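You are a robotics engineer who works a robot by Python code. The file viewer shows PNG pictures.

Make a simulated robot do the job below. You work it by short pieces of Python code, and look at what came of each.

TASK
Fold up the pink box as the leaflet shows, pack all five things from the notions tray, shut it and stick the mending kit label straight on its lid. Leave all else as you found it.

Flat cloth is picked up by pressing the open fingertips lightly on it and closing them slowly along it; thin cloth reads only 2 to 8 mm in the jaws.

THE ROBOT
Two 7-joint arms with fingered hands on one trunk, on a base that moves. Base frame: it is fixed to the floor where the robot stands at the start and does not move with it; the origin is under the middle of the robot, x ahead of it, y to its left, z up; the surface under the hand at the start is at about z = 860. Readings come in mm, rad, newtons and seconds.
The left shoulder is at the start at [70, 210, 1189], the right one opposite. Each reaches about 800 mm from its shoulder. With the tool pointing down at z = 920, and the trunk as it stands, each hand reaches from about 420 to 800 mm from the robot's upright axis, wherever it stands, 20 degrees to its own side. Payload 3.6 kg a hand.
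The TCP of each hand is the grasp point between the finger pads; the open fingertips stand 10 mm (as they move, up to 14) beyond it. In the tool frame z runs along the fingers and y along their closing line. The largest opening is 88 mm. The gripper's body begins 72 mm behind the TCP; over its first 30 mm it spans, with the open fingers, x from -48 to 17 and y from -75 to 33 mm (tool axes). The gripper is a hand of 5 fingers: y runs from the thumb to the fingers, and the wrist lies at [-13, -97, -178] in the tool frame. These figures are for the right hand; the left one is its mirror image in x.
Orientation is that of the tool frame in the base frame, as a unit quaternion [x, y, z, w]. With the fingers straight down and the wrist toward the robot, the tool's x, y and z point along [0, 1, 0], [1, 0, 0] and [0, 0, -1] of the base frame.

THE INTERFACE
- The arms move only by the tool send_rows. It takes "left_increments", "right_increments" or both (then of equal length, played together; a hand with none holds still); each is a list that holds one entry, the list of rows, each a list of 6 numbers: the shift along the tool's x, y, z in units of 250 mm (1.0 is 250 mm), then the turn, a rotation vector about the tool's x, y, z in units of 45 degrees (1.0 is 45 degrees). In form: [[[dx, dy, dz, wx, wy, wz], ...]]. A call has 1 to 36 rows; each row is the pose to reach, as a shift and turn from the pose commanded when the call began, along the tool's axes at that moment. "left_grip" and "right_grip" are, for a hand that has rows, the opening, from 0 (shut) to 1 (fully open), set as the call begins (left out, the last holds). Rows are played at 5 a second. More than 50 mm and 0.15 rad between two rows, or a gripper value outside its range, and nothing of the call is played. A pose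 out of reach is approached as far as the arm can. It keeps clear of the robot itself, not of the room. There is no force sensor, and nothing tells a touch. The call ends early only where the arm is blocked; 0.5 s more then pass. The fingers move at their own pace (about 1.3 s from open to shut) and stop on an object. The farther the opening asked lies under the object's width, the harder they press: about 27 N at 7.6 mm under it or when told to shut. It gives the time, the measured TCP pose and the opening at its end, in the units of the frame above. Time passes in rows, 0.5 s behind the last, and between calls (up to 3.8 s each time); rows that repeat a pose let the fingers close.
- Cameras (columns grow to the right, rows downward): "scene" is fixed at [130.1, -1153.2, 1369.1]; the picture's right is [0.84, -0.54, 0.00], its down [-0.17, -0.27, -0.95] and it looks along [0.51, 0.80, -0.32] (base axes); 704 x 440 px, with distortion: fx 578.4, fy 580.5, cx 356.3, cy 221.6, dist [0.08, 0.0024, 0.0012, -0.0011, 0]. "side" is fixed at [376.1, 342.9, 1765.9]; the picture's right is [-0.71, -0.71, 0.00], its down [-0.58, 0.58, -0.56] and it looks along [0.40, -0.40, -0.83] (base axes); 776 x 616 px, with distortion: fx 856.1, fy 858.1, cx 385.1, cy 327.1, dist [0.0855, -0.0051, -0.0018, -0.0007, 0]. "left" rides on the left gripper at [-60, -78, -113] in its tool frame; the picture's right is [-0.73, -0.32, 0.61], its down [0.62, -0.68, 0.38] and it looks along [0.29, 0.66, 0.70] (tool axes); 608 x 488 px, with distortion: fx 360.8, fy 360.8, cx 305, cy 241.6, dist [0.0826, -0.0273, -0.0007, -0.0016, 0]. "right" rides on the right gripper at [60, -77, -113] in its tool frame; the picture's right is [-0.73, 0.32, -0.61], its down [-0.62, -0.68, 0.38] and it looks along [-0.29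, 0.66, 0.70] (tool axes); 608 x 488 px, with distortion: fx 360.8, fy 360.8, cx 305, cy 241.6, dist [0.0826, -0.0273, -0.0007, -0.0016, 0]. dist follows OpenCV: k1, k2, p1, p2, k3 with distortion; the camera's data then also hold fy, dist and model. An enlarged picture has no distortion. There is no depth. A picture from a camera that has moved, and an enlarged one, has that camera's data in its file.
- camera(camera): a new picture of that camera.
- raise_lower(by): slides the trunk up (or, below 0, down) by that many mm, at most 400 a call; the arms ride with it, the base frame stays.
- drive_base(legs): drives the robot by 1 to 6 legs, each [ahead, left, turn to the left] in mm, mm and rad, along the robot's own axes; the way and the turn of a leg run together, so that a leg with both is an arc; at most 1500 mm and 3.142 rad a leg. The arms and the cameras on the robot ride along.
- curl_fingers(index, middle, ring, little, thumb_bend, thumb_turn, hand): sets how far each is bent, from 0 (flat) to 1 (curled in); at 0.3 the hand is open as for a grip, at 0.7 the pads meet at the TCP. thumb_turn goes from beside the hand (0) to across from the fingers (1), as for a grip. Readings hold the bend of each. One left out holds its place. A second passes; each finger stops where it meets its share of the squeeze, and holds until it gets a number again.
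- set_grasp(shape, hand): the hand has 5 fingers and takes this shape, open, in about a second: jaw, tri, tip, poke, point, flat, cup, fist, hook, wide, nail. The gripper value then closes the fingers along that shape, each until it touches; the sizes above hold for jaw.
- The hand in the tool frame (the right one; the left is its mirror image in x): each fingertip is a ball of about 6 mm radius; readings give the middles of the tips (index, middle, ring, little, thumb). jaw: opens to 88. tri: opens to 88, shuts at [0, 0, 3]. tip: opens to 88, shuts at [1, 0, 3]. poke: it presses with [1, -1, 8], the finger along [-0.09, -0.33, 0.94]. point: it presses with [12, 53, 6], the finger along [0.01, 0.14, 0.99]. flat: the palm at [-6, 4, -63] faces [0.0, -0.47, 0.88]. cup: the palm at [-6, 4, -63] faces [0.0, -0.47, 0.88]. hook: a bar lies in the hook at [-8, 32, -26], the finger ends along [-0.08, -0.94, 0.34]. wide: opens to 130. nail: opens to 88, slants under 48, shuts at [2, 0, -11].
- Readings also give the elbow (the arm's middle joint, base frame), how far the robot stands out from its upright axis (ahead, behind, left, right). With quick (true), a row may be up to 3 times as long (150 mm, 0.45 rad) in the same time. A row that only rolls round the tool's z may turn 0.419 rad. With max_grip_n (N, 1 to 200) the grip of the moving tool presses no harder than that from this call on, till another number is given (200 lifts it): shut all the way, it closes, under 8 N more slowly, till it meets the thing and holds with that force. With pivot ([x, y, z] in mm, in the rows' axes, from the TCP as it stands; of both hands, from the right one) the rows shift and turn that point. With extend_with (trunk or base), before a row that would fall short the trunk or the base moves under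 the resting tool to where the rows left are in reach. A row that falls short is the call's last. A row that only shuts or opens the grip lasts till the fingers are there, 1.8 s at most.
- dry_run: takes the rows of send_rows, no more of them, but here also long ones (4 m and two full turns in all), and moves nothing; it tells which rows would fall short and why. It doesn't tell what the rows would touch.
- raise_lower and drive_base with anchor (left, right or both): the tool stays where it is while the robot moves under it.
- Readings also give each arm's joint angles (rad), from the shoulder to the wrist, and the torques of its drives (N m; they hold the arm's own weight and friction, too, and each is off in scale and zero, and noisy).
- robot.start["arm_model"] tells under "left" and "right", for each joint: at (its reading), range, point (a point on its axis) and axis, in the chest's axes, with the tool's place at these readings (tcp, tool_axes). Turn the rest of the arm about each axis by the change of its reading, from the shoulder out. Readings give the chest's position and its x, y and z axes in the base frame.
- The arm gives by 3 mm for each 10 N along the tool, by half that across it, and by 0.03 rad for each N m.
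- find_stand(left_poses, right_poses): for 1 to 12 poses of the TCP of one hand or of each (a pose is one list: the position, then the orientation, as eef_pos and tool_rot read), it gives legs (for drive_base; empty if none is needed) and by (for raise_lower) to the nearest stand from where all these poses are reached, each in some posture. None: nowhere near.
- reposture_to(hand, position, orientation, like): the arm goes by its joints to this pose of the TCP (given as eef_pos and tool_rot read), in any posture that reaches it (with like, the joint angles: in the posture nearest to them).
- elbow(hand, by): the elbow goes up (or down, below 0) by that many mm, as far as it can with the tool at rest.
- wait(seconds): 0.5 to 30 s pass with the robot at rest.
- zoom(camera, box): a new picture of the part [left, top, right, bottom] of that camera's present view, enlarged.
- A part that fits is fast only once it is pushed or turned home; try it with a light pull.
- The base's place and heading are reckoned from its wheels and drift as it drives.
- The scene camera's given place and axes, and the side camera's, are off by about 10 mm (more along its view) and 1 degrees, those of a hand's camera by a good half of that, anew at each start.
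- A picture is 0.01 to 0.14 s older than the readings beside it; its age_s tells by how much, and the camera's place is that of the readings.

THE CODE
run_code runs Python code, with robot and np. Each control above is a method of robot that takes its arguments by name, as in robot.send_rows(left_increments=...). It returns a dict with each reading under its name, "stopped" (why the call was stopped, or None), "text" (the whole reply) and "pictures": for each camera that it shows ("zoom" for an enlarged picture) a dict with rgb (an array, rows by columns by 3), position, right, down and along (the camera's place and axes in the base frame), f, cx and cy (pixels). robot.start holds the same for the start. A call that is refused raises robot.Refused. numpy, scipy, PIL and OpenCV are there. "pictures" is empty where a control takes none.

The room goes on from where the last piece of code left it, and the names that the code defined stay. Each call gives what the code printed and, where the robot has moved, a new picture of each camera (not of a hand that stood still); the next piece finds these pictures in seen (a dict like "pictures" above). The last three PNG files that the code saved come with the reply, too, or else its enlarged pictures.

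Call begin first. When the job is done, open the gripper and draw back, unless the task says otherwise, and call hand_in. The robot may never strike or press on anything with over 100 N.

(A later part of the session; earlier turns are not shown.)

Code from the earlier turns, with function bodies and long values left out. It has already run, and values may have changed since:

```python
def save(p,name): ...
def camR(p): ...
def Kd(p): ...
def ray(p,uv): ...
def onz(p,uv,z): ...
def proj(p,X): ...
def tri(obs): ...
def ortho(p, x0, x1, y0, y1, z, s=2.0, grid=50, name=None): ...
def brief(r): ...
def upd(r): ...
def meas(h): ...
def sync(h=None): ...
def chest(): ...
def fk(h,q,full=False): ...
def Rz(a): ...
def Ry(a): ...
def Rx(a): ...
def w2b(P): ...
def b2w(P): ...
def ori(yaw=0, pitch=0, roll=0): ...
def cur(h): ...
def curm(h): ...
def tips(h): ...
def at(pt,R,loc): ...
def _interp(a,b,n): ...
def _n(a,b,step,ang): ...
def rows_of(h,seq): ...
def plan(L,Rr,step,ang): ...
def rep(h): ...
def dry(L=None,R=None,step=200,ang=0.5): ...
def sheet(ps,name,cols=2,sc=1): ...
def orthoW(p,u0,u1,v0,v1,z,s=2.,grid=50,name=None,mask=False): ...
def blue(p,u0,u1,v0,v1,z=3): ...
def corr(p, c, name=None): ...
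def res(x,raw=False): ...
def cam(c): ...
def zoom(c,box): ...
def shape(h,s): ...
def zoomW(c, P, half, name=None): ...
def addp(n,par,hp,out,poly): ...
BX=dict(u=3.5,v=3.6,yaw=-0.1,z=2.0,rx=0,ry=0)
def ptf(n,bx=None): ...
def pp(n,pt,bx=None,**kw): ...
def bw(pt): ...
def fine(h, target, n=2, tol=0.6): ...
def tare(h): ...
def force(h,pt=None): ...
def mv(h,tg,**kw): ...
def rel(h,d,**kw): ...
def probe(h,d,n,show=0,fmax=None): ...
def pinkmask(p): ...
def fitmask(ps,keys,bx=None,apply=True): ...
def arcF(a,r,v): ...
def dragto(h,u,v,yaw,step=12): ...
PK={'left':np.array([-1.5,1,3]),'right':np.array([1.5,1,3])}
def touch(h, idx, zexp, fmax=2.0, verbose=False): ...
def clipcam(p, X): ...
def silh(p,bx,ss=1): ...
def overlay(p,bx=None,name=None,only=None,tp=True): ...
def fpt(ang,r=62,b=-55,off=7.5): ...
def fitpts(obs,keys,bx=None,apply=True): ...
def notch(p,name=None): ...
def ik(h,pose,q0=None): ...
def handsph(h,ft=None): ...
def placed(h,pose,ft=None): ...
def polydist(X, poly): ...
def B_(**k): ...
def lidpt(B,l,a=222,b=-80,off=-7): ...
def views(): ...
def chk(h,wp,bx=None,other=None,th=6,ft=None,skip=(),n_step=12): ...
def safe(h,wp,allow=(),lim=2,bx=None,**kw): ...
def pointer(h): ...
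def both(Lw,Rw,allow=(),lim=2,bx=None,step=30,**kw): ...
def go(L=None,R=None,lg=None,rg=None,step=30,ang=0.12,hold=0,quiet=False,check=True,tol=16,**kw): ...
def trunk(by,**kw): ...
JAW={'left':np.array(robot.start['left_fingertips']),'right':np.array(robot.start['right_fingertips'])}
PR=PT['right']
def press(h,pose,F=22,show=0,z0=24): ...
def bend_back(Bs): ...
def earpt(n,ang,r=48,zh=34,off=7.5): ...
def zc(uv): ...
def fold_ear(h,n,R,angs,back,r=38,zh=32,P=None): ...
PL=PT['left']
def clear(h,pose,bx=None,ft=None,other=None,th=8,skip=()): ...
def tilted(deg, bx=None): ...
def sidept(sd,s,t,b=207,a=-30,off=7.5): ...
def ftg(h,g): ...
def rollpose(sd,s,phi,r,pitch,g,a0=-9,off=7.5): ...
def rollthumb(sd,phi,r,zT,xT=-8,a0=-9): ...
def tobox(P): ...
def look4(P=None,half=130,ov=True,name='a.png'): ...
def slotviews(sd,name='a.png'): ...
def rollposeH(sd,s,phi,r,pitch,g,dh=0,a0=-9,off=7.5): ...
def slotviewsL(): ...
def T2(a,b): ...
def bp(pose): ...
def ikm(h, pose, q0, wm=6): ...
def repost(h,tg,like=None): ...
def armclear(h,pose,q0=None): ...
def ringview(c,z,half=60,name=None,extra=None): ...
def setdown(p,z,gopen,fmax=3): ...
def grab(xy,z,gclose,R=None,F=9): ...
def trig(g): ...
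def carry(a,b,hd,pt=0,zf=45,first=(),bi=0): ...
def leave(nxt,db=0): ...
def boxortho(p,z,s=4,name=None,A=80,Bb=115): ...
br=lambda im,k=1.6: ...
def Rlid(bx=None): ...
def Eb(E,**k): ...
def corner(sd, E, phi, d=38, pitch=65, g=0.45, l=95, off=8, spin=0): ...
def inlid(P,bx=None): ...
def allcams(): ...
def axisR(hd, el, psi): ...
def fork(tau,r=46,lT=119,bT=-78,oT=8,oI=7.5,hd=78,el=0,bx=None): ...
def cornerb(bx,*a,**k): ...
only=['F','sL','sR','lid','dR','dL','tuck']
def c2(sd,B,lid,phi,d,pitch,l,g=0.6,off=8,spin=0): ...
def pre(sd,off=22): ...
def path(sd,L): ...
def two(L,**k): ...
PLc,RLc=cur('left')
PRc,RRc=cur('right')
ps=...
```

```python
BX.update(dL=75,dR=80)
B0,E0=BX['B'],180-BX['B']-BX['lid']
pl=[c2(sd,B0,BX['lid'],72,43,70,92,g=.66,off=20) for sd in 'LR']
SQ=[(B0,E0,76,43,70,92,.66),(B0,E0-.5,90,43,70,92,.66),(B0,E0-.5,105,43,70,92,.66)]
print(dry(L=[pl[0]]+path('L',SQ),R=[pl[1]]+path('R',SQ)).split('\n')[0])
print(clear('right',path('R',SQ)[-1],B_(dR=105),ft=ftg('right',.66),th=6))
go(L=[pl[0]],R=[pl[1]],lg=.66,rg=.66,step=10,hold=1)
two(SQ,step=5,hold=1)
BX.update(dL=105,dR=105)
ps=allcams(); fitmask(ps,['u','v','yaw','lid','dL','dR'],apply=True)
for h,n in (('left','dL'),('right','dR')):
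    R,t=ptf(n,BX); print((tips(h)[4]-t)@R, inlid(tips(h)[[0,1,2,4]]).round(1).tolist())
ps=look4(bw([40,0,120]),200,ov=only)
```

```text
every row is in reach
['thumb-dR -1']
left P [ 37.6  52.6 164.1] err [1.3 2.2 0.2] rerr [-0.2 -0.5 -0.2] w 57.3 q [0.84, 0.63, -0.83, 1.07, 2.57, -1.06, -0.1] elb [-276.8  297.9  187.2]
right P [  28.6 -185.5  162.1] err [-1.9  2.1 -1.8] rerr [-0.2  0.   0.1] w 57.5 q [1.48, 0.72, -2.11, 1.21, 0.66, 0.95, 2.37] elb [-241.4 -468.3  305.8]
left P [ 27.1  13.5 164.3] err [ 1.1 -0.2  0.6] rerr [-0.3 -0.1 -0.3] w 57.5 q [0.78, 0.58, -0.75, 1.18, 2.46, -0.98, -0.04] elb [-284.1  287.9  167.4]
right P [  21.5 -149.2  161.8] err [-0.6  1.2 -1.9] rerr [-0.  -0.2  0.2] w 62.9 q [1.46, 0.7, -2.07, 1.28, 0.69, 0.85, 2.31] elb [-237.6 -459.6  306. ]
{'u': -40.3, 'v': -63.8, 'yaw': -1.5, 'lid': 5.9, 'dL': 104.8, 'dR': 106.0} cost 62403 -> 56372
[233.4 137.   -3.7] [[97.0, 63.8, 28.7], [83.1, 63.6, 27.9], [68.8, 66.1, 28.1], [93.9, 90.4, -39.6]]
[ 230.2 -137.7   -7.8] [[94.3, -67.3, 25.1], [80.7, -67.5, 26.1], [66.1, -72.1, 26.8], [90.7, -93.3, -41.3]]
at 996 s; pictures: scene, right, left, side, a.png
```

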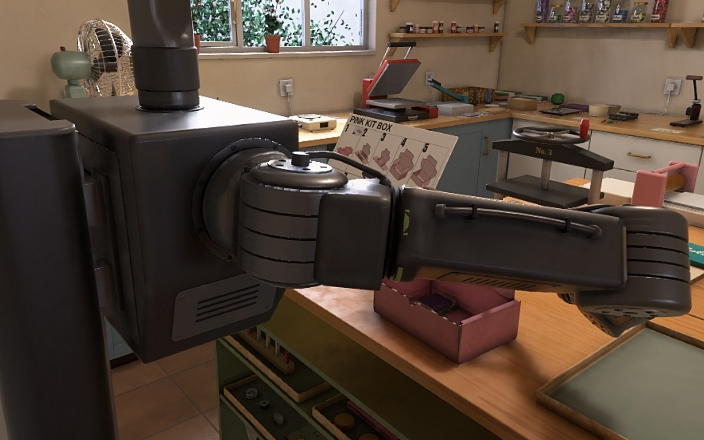

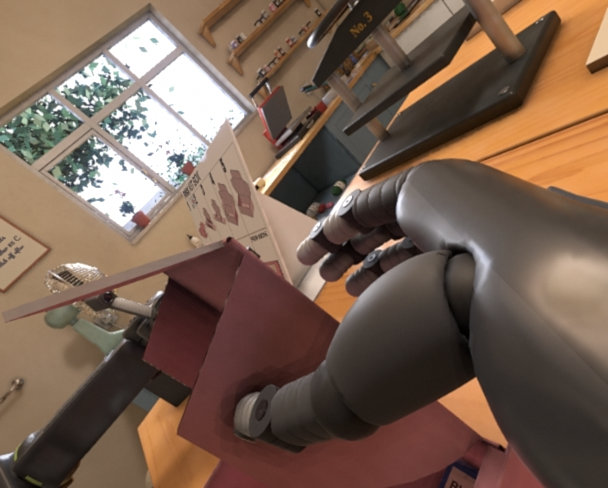

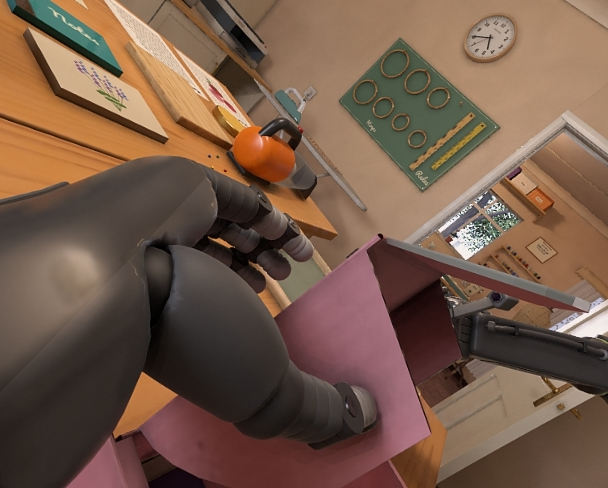

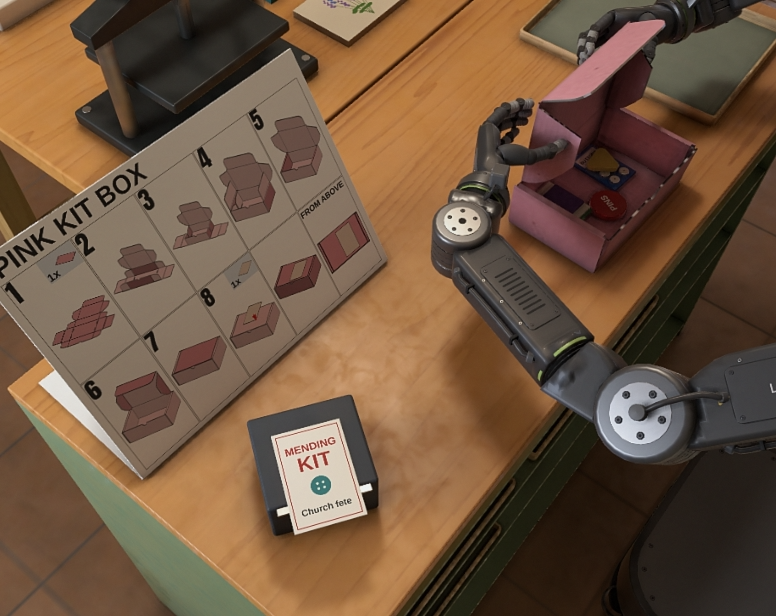

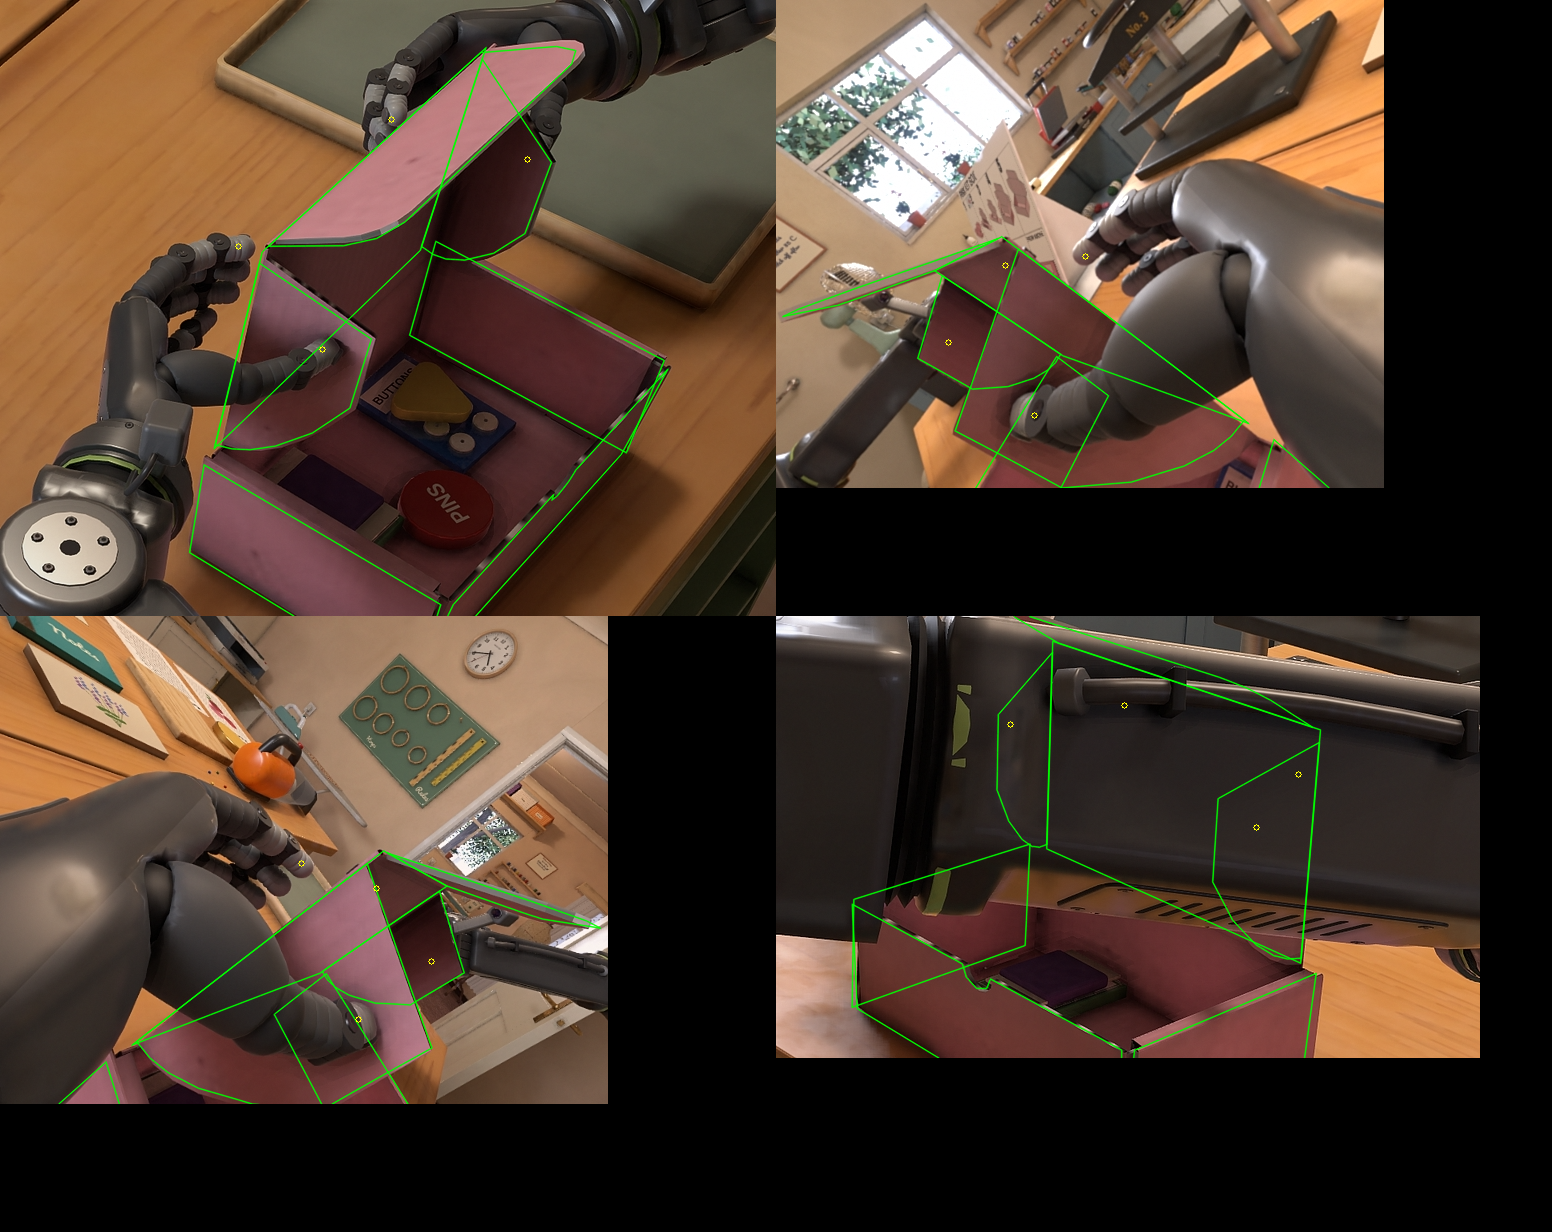

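```python
robot.wait(seconds=15.0)
PLc,RLc=cur('left');PRc,RRc=cur('right')
go(L=[(PLc+[0,42,0],RLc)],R=[(PRc+[0,-42,0],RRc)],step=7,hold=2)
robot.wait(seconds=2.0)
BX.update(dL=90,dR=90,v=-66)
ps=allcams(); fitmask(ps,['u','v','yaw','lid','dL','dR'],apply=True)
ps=look4(bw([40,0,120]),200,ov=only); sheet(ps,'b.png')
```

```text
left P [ 26.9  56.7 166.2] err [0.8 1.  2.5] rerr [-0.2 -0.2 -0.2] w 58.0 q [0.77, 0.62, -0.71, 1.12, 2.48, -1.08, -0.05] elb [-287.9  295.3  173.6]
right P [  21.8 -191.7  164.8] err [-0.3  0.7  1.1] rerr [ 0.  -0.1 -0. ] w 58.7 q [1.47, 0.75, -2.09, 1.24, 0.64, 0.94, 2.36] elb [-244.4 -476.8  307. ]
{'u': -38.2, 'v': -66.3, 'yaw': -1.2, 'lid': 4.8, 'dL': 91.2, 'dR': 89.0} cost 58607 -> 54826
at 1015 s; pictures: scene, right, left, side, a.png, b.png
```

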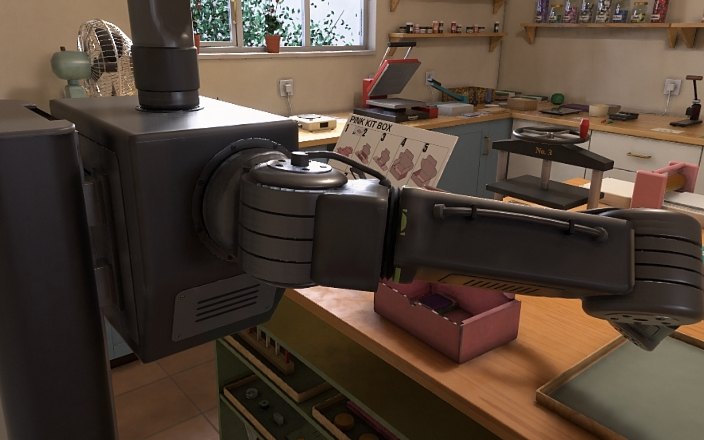

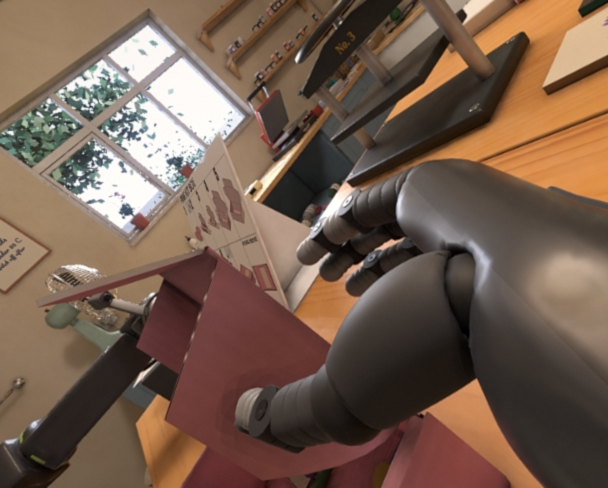

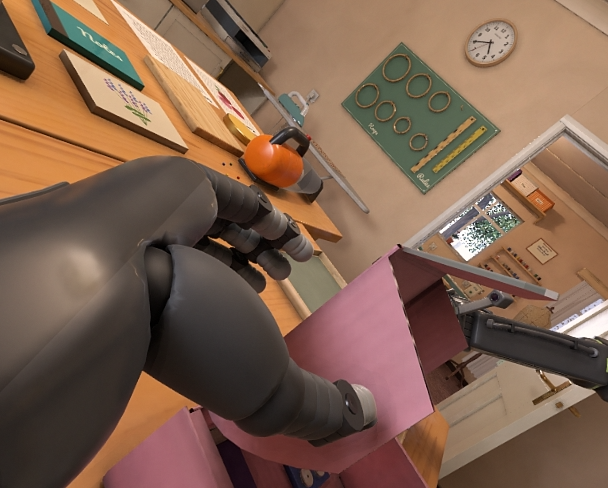

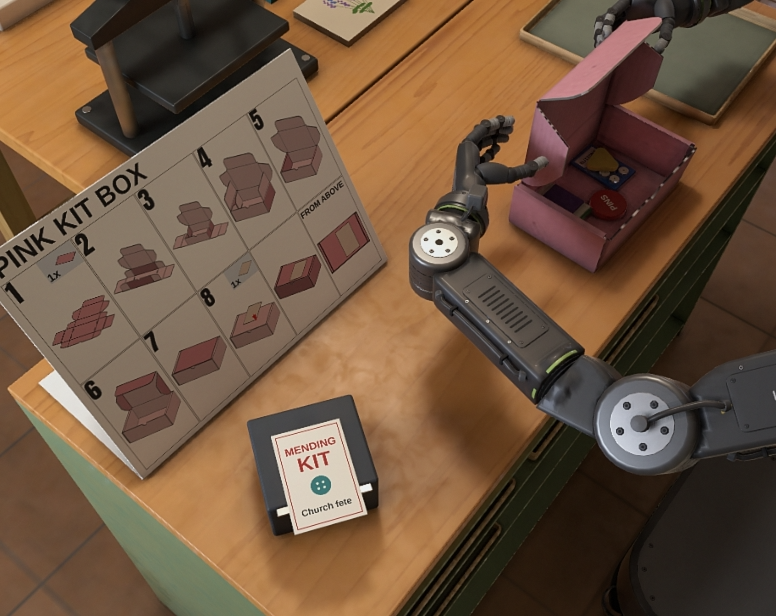

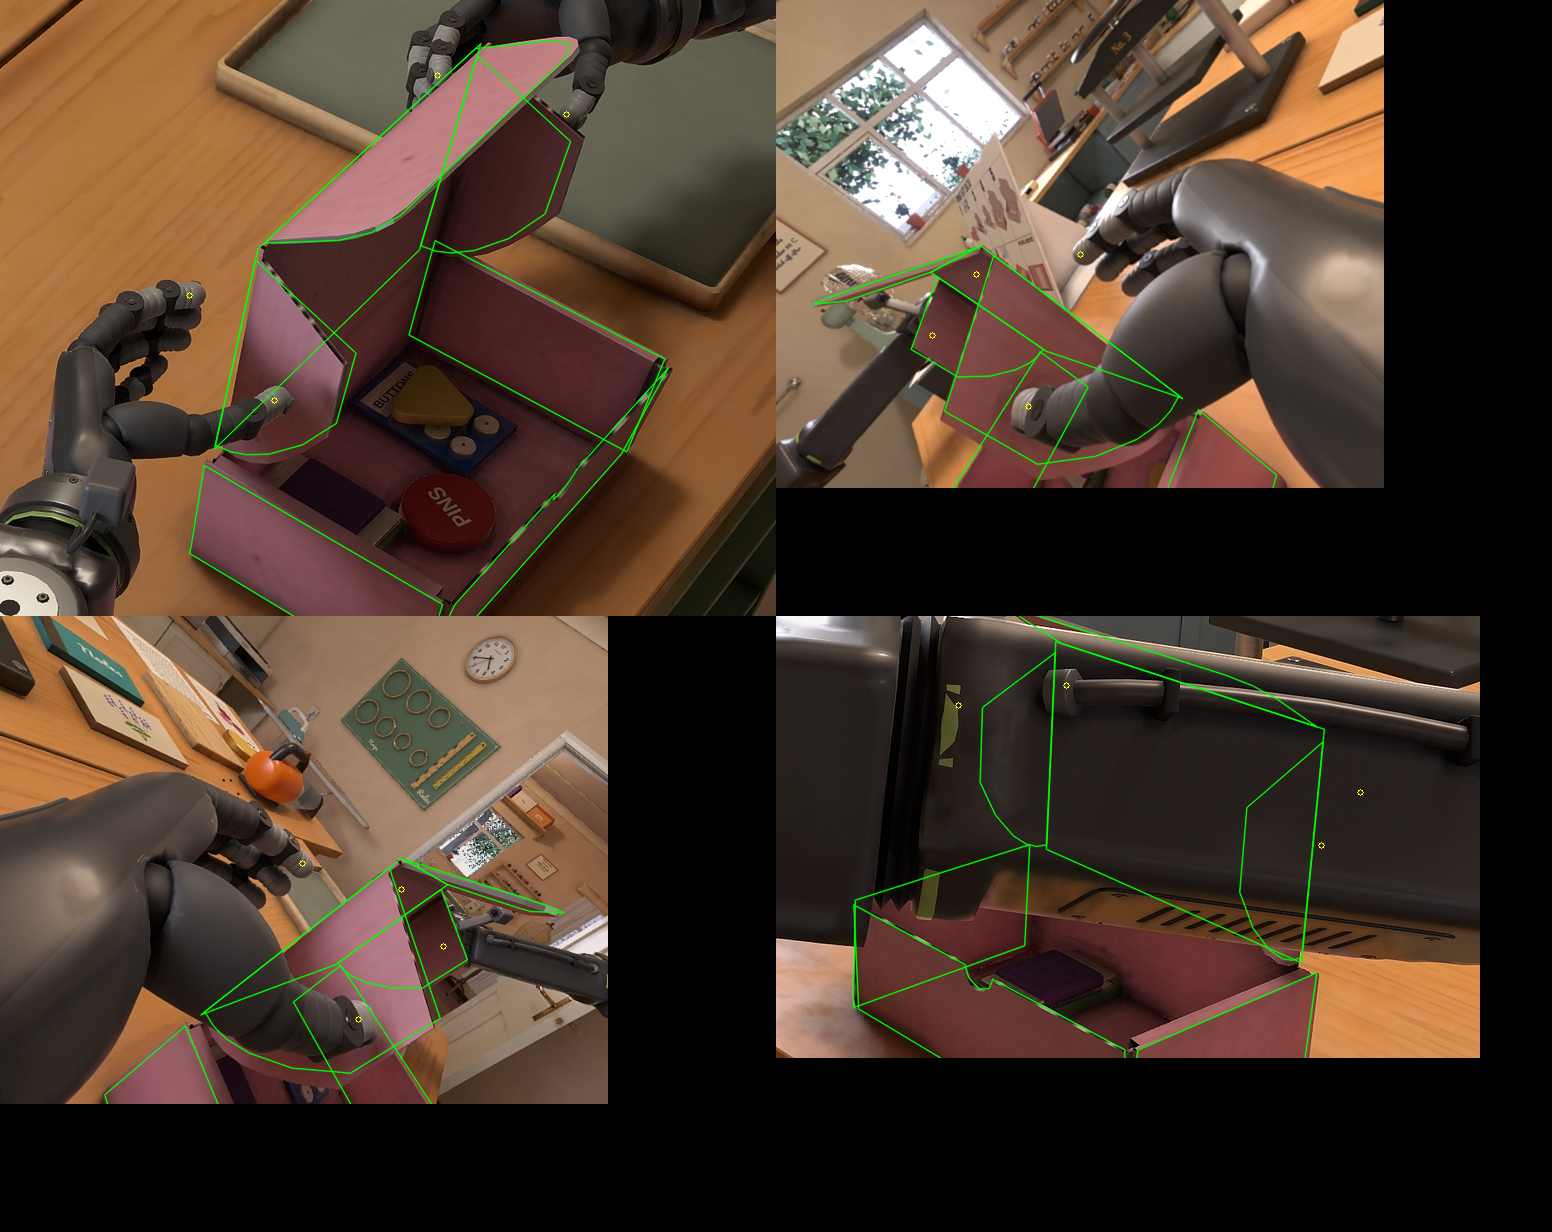

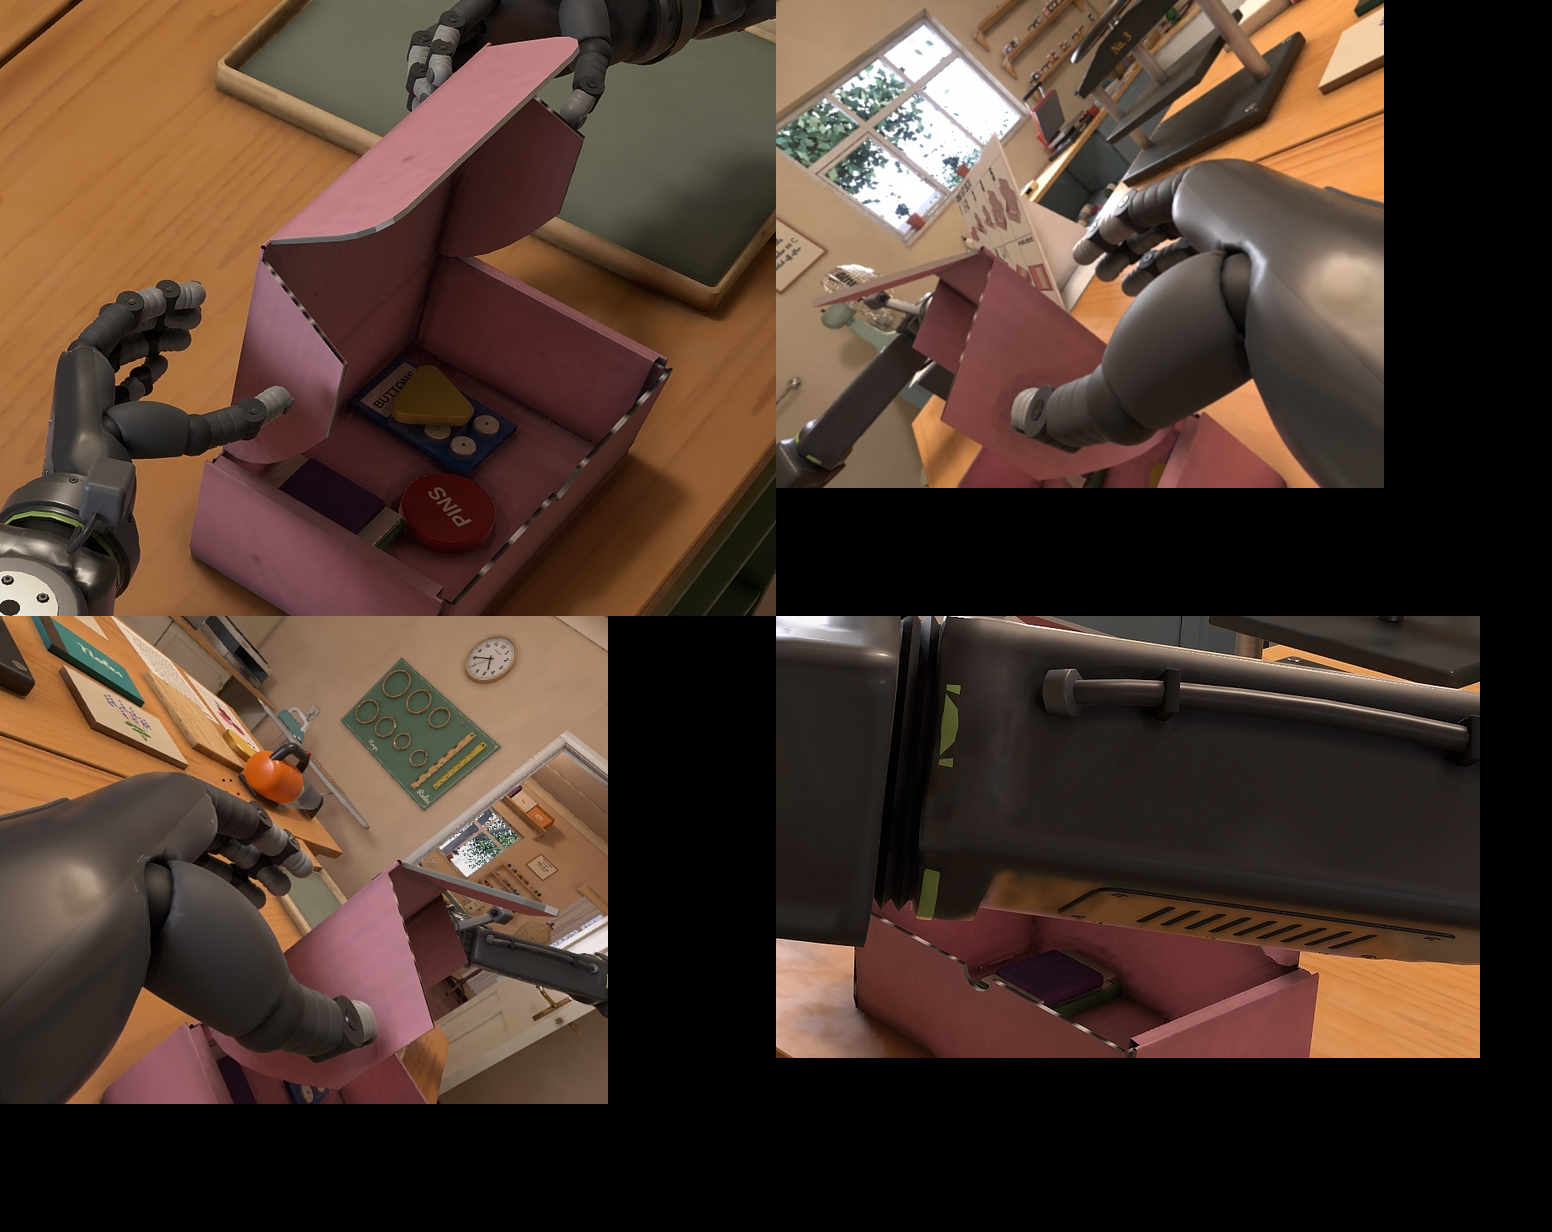

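```python
sd_,rt_,lf_,sc_=ps
obs=[(sd_,'dL',(247,157),(346,365)),(sd_,'dL',(200,157),(329,434)),(sd_,'lid',(275,-97),(488,44)),(sd_,'lid',(275,97),(265,245)),
(sd_,'dR',(247,-157),(582,138)),(sd_,'dR',(200,-157),(553,214)),
(lf_,'dL',(247,157),(435,1027-616)),(lf_,'lid',(275,97),(398,862-616)),(lf_,'dR',(247,-157),(468,963-616)),
(rt_,'dR',(247,-157),(941-776,420)),(rt_,'dL',(247,157),(913-776,349)),(rt_,'lid',(275,-97),(986-776,249)),
(sd_,'sL',(71,108),(191,556)),(sd_,'sL',(71,177.5),(206,463)),(sd_,'sR',(-71,-177.5),(666,359)),(sc_,'sR',(71,-177.5),(1318-776,975-616)),(sc_,'sL',(-71,108),(856-776,1008-616))]
fitpts(obs,['u','v','yaw','B','lid','dL','dR'])
```

```text
{'u': -38.7, 'v': -67.9, 'yaw': -1.6, 'B': 86.8, 'lid': 5.6, 'dL': 81.7, 'dR': 85.9} res mm [0.4, 1.5, 0.1, 1.4, 1.6, 1.4, 0.5, 3.1, 1.2, 1.2, 2.2, 3.9, 3.0, 0.5, 0.8, 0.3, 0.8]
at 1015 s; pictures: none, as the robot has not moved
```

```python
B0,E0=BX['B'],180-BX['B']-BX['lid']
SQ=[(B0,E0,84,44,70,92,.66),(B0,E0,100,44,68,92,.66),(B0,E0+.5,116,44,64,92,.66)]
print(dry(L=path('L',SQ),R=path('R',SQ)).split('\n')[0])
print(clear('right',path('R',SQ)[-1],B_(dR=116),ft=ftg('right',.66),th=6))
two(SQ,step=5,hold=1)
robot.wait(seconds=12.0)
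ps=look4(bw([40,0,120]),200,ov=False)
```

```text
every row is in reach
['thumb-dR -2']
left P [ 24.5   2.1 165.2] err [0.5 1.8 1.7] rerr [-0.   0.  -0.4] w 56.4 q [0.83, 0.5, -0.75, 1.06, 2.42, -1.12, -0.05] elb [-261.3  268.7  172.3]
right P [  19.1 -139.2  162.1] err [-0.9  0.3 -1.4] rerr [ 0.1 -0.   0.1] w 58.9 q [1.47, 0.62, -2.1, 1.18, 0.64, 0.97, 2.37] elb [-225.6 -442.1  301.8]
at 1030 s; pictures: scene, right, left, side, a.png
```

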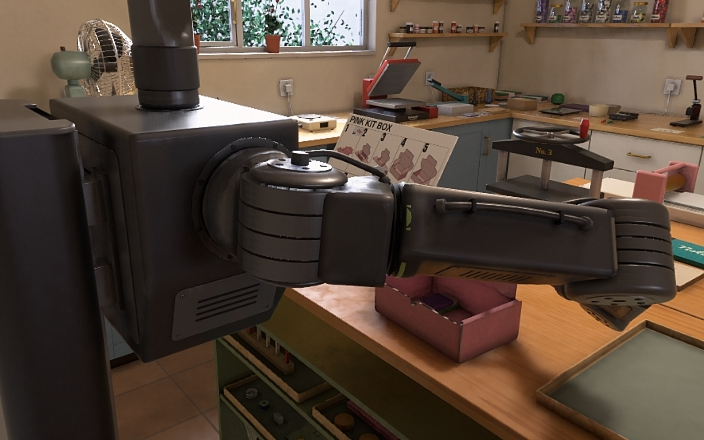

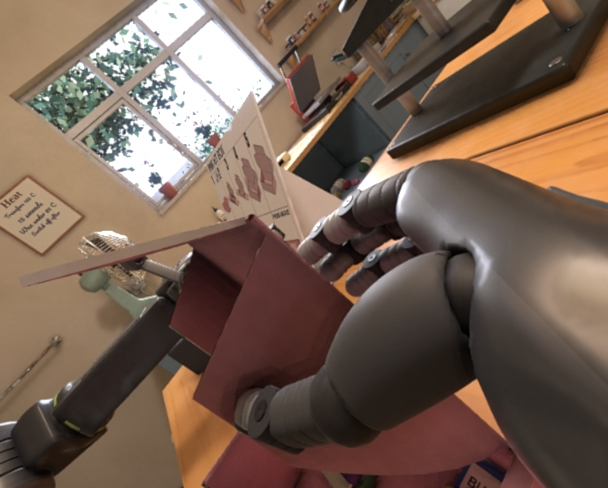

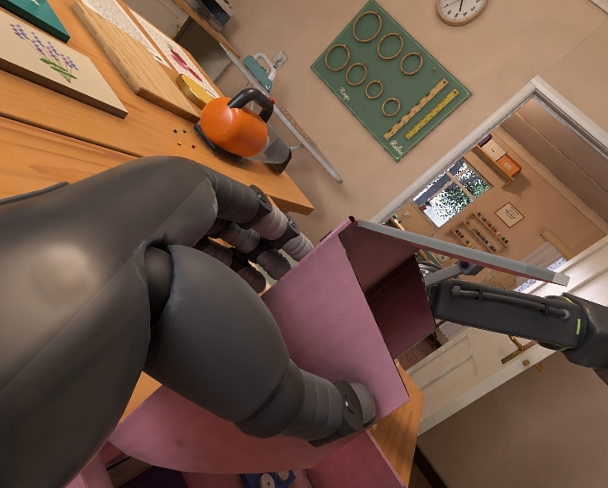

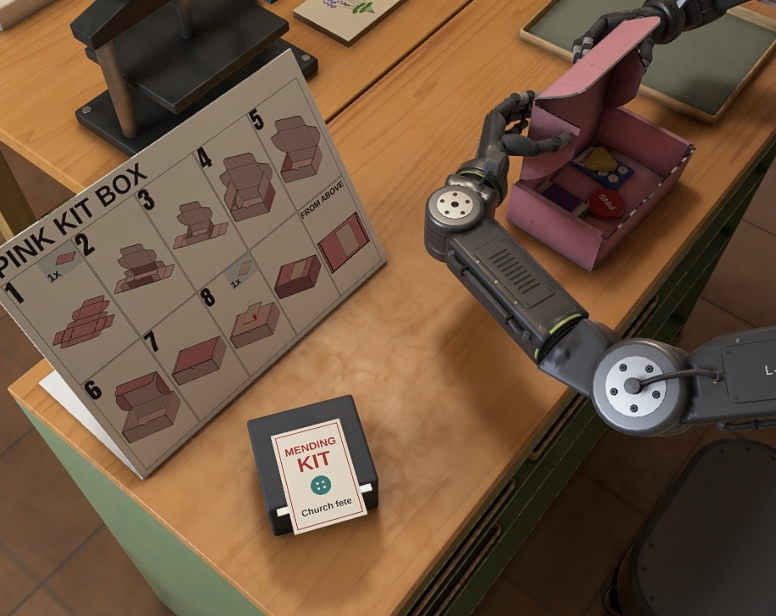

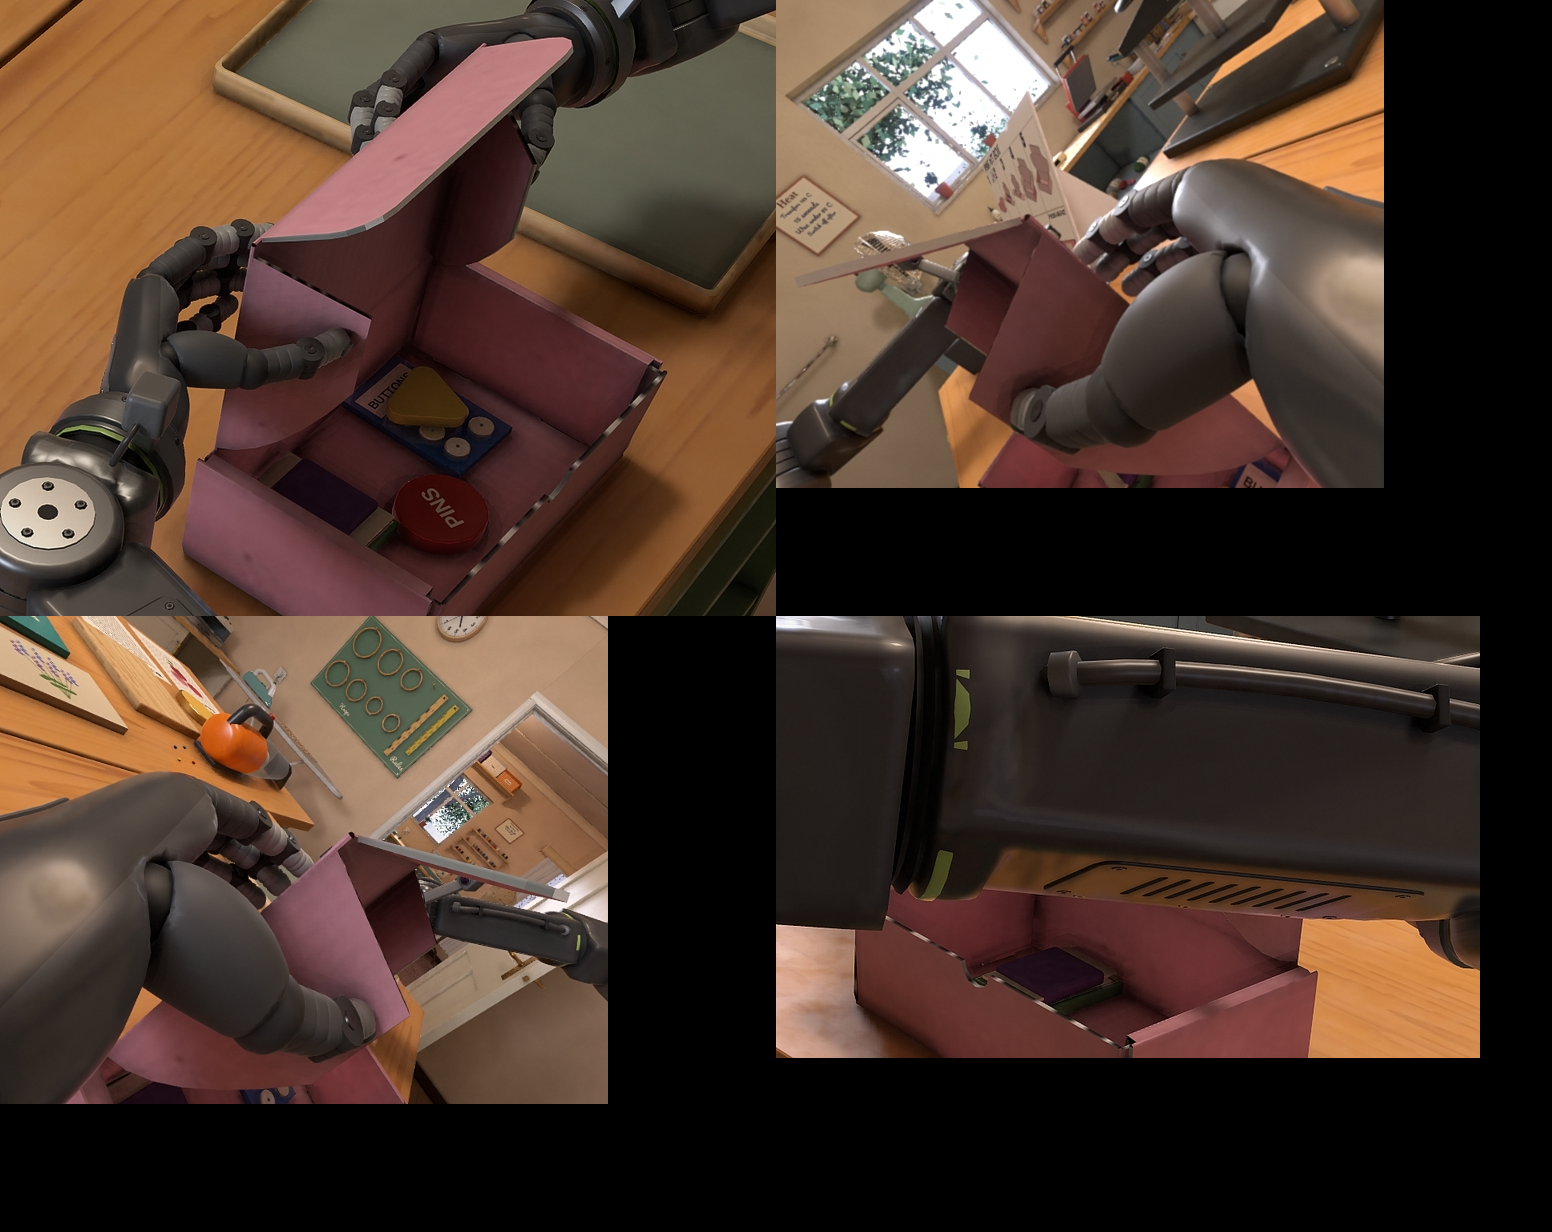

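```python
sd_,rt_,lf_,sc_=ps
obs=[(sd_,'dL',(247,157),(369,320)),(sd_,'lid',(275,-97),(483,45)),(sd_,'lid',(275,97),(258,242)),
(sd_,'dR',(247,-157),(535,163)),(sd_,'dR',(200,-157),(512,238)),
(lf_,'dL',(247,157),(409,1015-616)),(lf_,'lid',(275,97),(352,834-616)),(lf_,'dR',(247,-157),(436,945-616)),
(rt_,'dR',(247,-157),(970-776,398)),(rt_,'dL',(247,157),(946-776,327)),(rt_,'lid',(275,-97),(1028-776,217)),
(sd_,'sL',(71,108),(184,555)),(sd_,'sL',(71,177.5),(199,461)),(sd_,'sR',(-71,-177.5),(661,363)),(sc_,'sR',(71,-177.5),(1317-776,971-616)),(sc_,'sL',(-71,108),(855-776,1003-616))]
BX.update(dL=114,dR=114)
fitpts(obs,['u','v','yaw','B','lid','dL','dR'])
PLc,RLc=cur('left');PRc,RRc=cur('right')
go(L=[(PLc+[-3,20,0],RLc),(PLc+[-3,52,0],RLc)],R=[(PRc+[-3,-20,0],RRc),(PRc+[-3,-52,0],RRc)],step=7,hold=2)
robot.wait(seconds=2.0)
ps=look4(bw([40,0,120]),200,ov=False)
```

```text
{'u': -36.5, 'v': -67.4, 'yaw': -2.3, 'B': 86.8, 'lid': 5.1, 'dL': 113.6, 'dR': 113.8} res mm [0.5, 0.7, 2.7, 0.5, 1.8, 0.5, 2.2, 1.5, 1.5, 0.9, 0.8, 3.0, 0.4, 1.0, 0.9, 0.5]
left P [ 20.9  53.  165.7] err [-0.   0.7  2.2] rerr [-0.2 -0.1 -0. ] w 56.7 q [0.83, 0.58, -0.74, 1.03, 2.48, -1.21, -0.08] elb [-272.1  289.1  179.7]
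right P [  16.6 -190.1  162.4] err [-0.4  1.4 -1.1] rerr [ 0.1 -0.  -0. ] w 59.2 q [1.47, 0.7, -2.12, 1.14, 0.59, 1.07, 2.42] elb [-236.1 -460.9  305. ]
at 1034 s; pictures: scene, right, left, side, a.png
```

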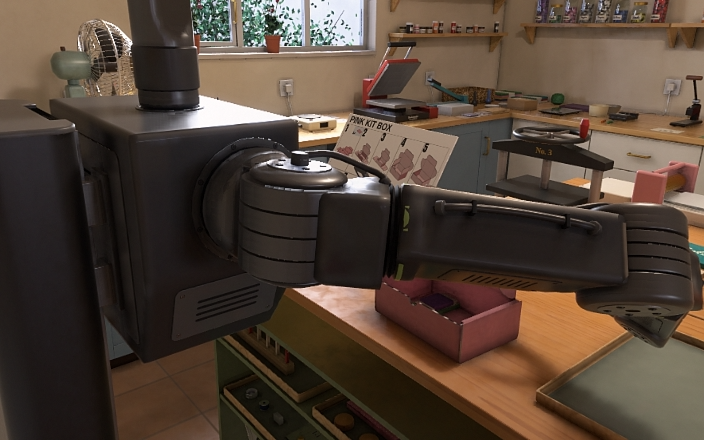

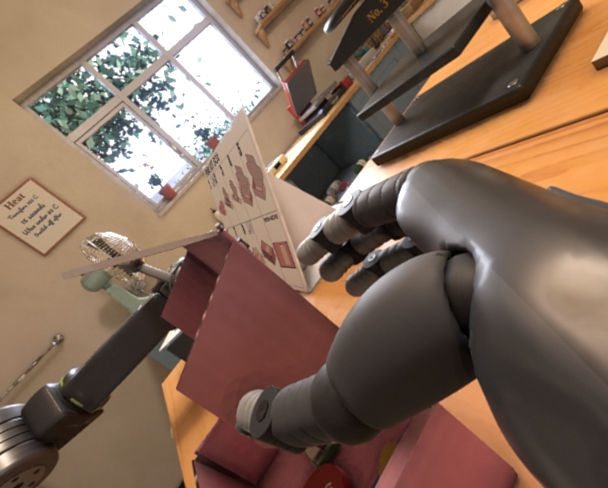

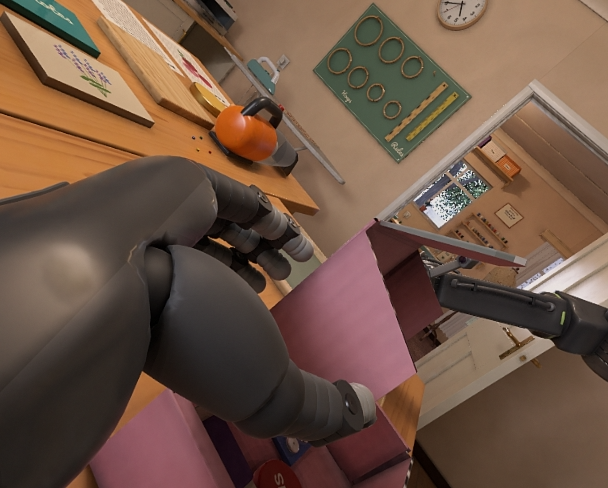

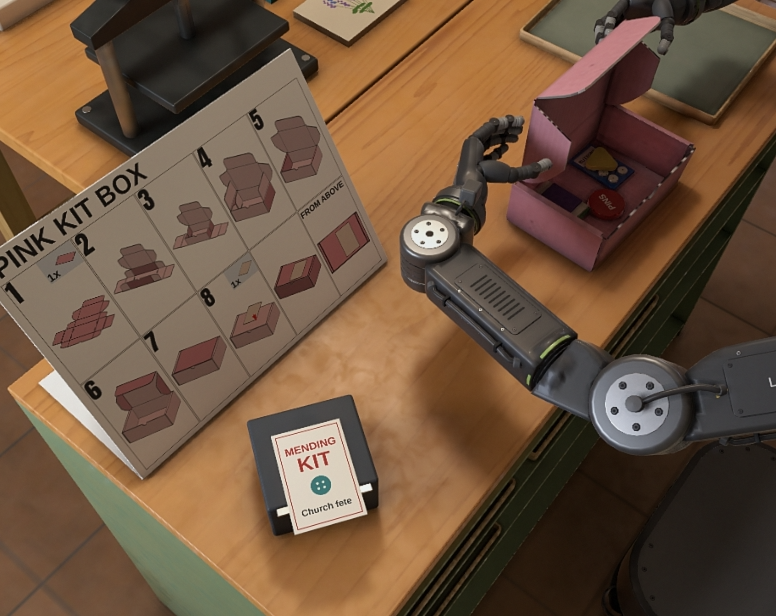

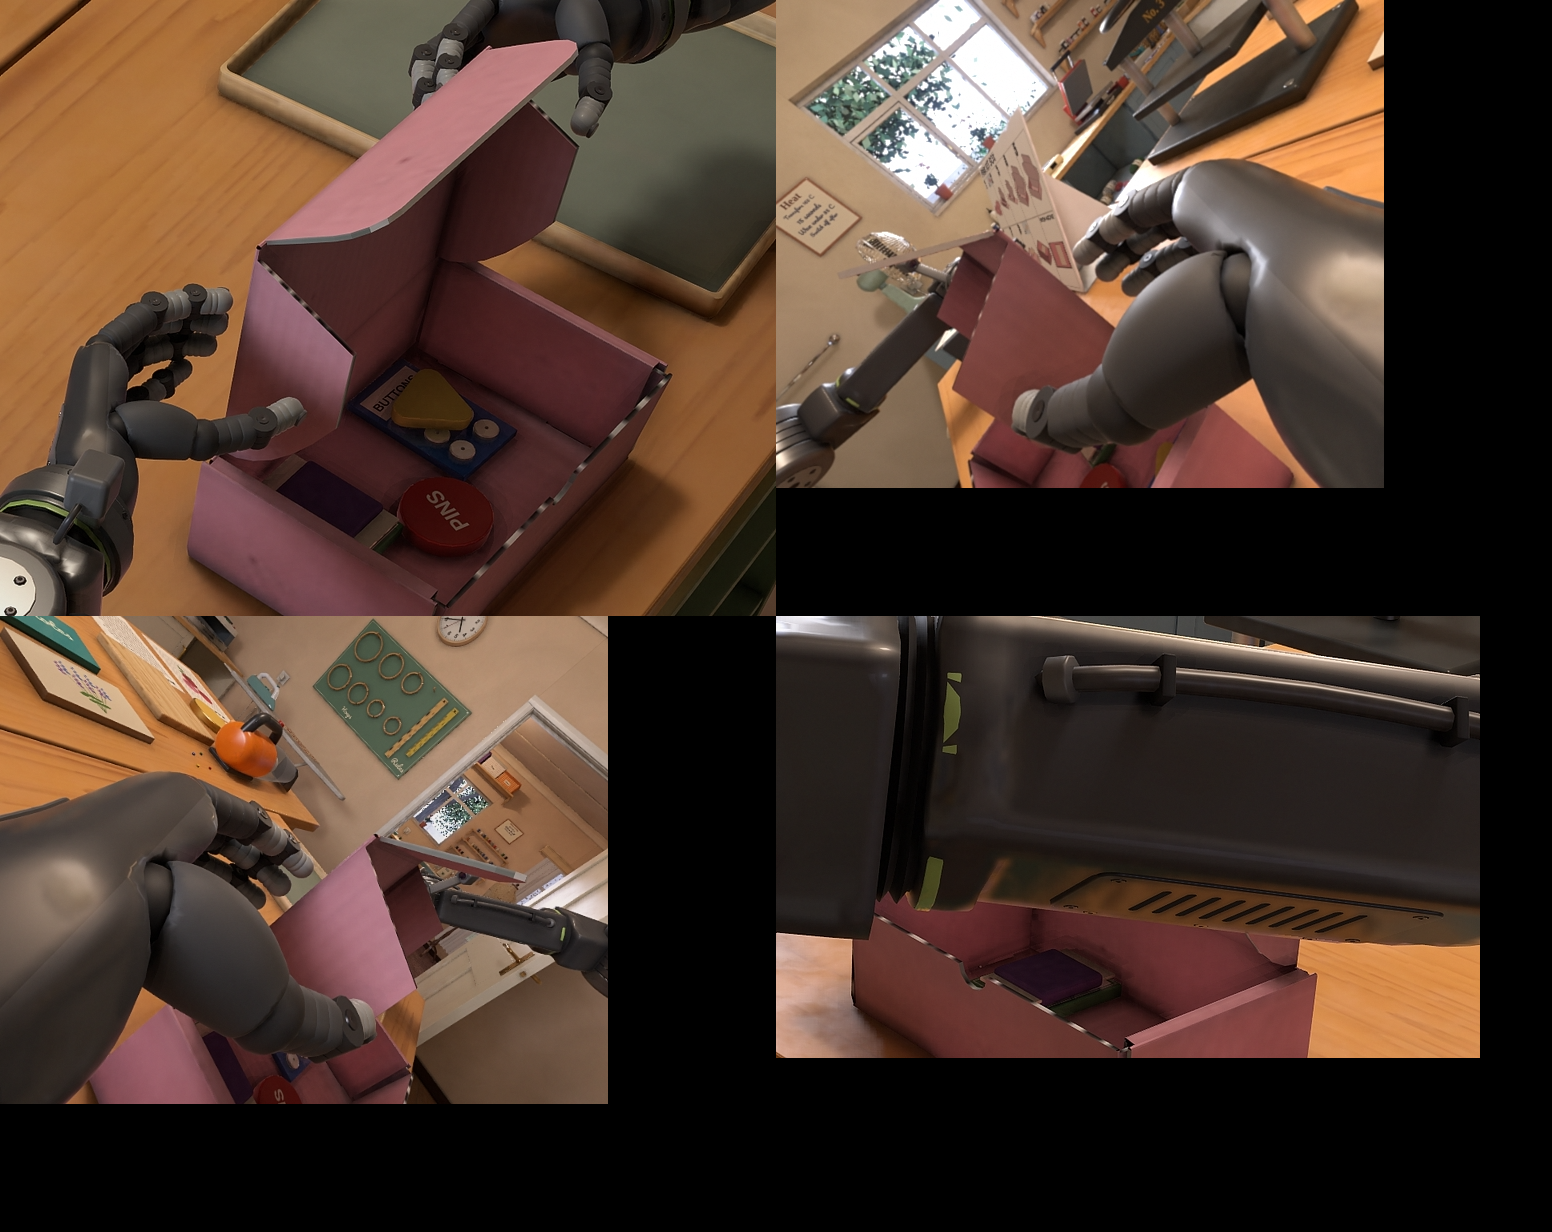

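```python
sd_,rt_,lf_,sc_=ps
obs=[(sd_,'dL',(247,157),(353,355)),(sd_,'dL',(200,157),(335,428)),(sd_,'lid',(275,-97),(488,46)),(sd_,'lid',(275,97),(261,245)),
(sd_,'dR',(247,-157),(577,147)),(sd_,'dR',(200,-157),(549,221)),
(lf_,'dL',(247,157),(416,987-616)),(lf_,'lid',(275,97),(376,835-616)),(lf_,'dR',(247,-157),(443,929-616)),
(rt_,'dR',(247,-157),(953-776,389)),(rt_,'dL',(247,157),(937-776,317)),(rt_,'lid',(275,-97),(1000-776,229)),
(sd_,'sL',(71,108),(188,557)),(sd_,'sL',(71,177.5),(203,463)),(sd_,'sR',(-71,-177.5),(667,365)),(sc_,'sR',(71,-177.5),(1317-776,974-616)),(sc_,'sL',(-71,108),(853-776,1006-616))]
BX.update(dL=90,dR=90)
fitpts(obs,['u','v','yaw','B','lid','dL','dR'])
print(PL,PR,PK,JAW)
```

```text
{'u': -36.2, 'v': -67.7, 'yaw': -2.3, 'B': 86.8, 'lid': 5.2, 'dL': 89.9, 'dR': 89.9} res mm [0.3, 2.0, 0.4, 1.7, 1.4, 1.2, 1.1, 2.9, 1.6, 1.3, 0.7, 2.6, 3.0, 0.0, 0.6, 0.6, 0.2]
[ -9.5  81.5 -21.5] [  9.5  81.5 -21.5] {'left': array([-1.5,  1. ,  3. ]), 'right': array([1.5, 1. , 3. ])} {'left': array([[ -5. ,  49.1,   2.6],
       [  8. ,  49.9,   2.9],
       [ 22.8,  50. ,   0.7],
       [ 35.9,  48. , -16.5],
       [ -0.5, -50.5,   0.8]]), 'right': array([[  4.5,  48.5,   1.9],
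       [ -9.3,  50. ,   3.1],
       [-23.2,  50. ,   0.4],
       [-36.4,  48.5, -16.2],
       [ -0.6, -49.4,   1.4]])}
at 1034 s; pictures: none, as the robot has not moved
```

```python
B0,E0=BX['B'],180-BX['B']-BX['lid']
SQ=[(B0,E0,92,44,66,92,.66),(B0,E0,108,44,64,92,.66),(B0,E0+.5,122,44,61,92,.66)]
print(dry(L=path('L',SQ),R=path('R',SQ)).split('\n')[0])
print(clear('right',path('R',SQ)[-1],B_(dR=121),ft=ftg('right',.66),th=6))
two(SQ,step=5,hold=1)
robot.wait(seconds=10.0)
pz=zoomW('side',bw([40,0,120]),200)
PLc,RLc=cur('left');PRc,RRc=cur('right')
go(L=[(PLc+[-4,20,0],RLc),(PLc+[-4,60,0],RLc)],R=[(PRc+[-4,-20,0],RRc),(PRc+[-4,-60,0],RRc)],step=7,hold=2)
robot.wait(seconds=2.0)
ps=look4(bw([40,0,120]),200,ov=False); save(pz,'b.png')
```

```text
every row is in reach
['thumb-dR -2']
left P [ 31.1  -6.6 165.4] err [ 2.5 -0.2  1.8] rerr [ 0.  -0.3  0. ] w 59.0 q [0.89, 0.44, -0.77, 0.94, 2.42, -1.22, -0.07] elb [-247.6  249.5  182.5]
right P [  24.  -132.9  162.4] err [ 0.5  1.1 -1.2] rerr [-0.  -0.   0.2] w 61.2 q [1.46, 0.58, -2.09, 1.1, 0.6, 1.02, 2.44] elb [-218.6 -430.9  302.3]
left P [ 23.6  53.6 164.3] err [-0.9  0.   0.7] rerr [ 0.  -0.1  0.1] w 56.3 q [0.89, 0.54, -0.76, 0.89, 2.47, -1.33, -0.1] elb [-259.9  274.6  188.8]
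right P [  19.2 -193.4  163. ] err [-0.2  0.6 -0.6] rerr [-0.   0.1 -0. ] w 60.3 q [1.48, 0.66, -2.15, 1.08, 0.58, 1.14, 2.46] elb [-232.5 -453.3  304.3]
at 1052 s; pictures: scene, left, side, a.png, b.png
```

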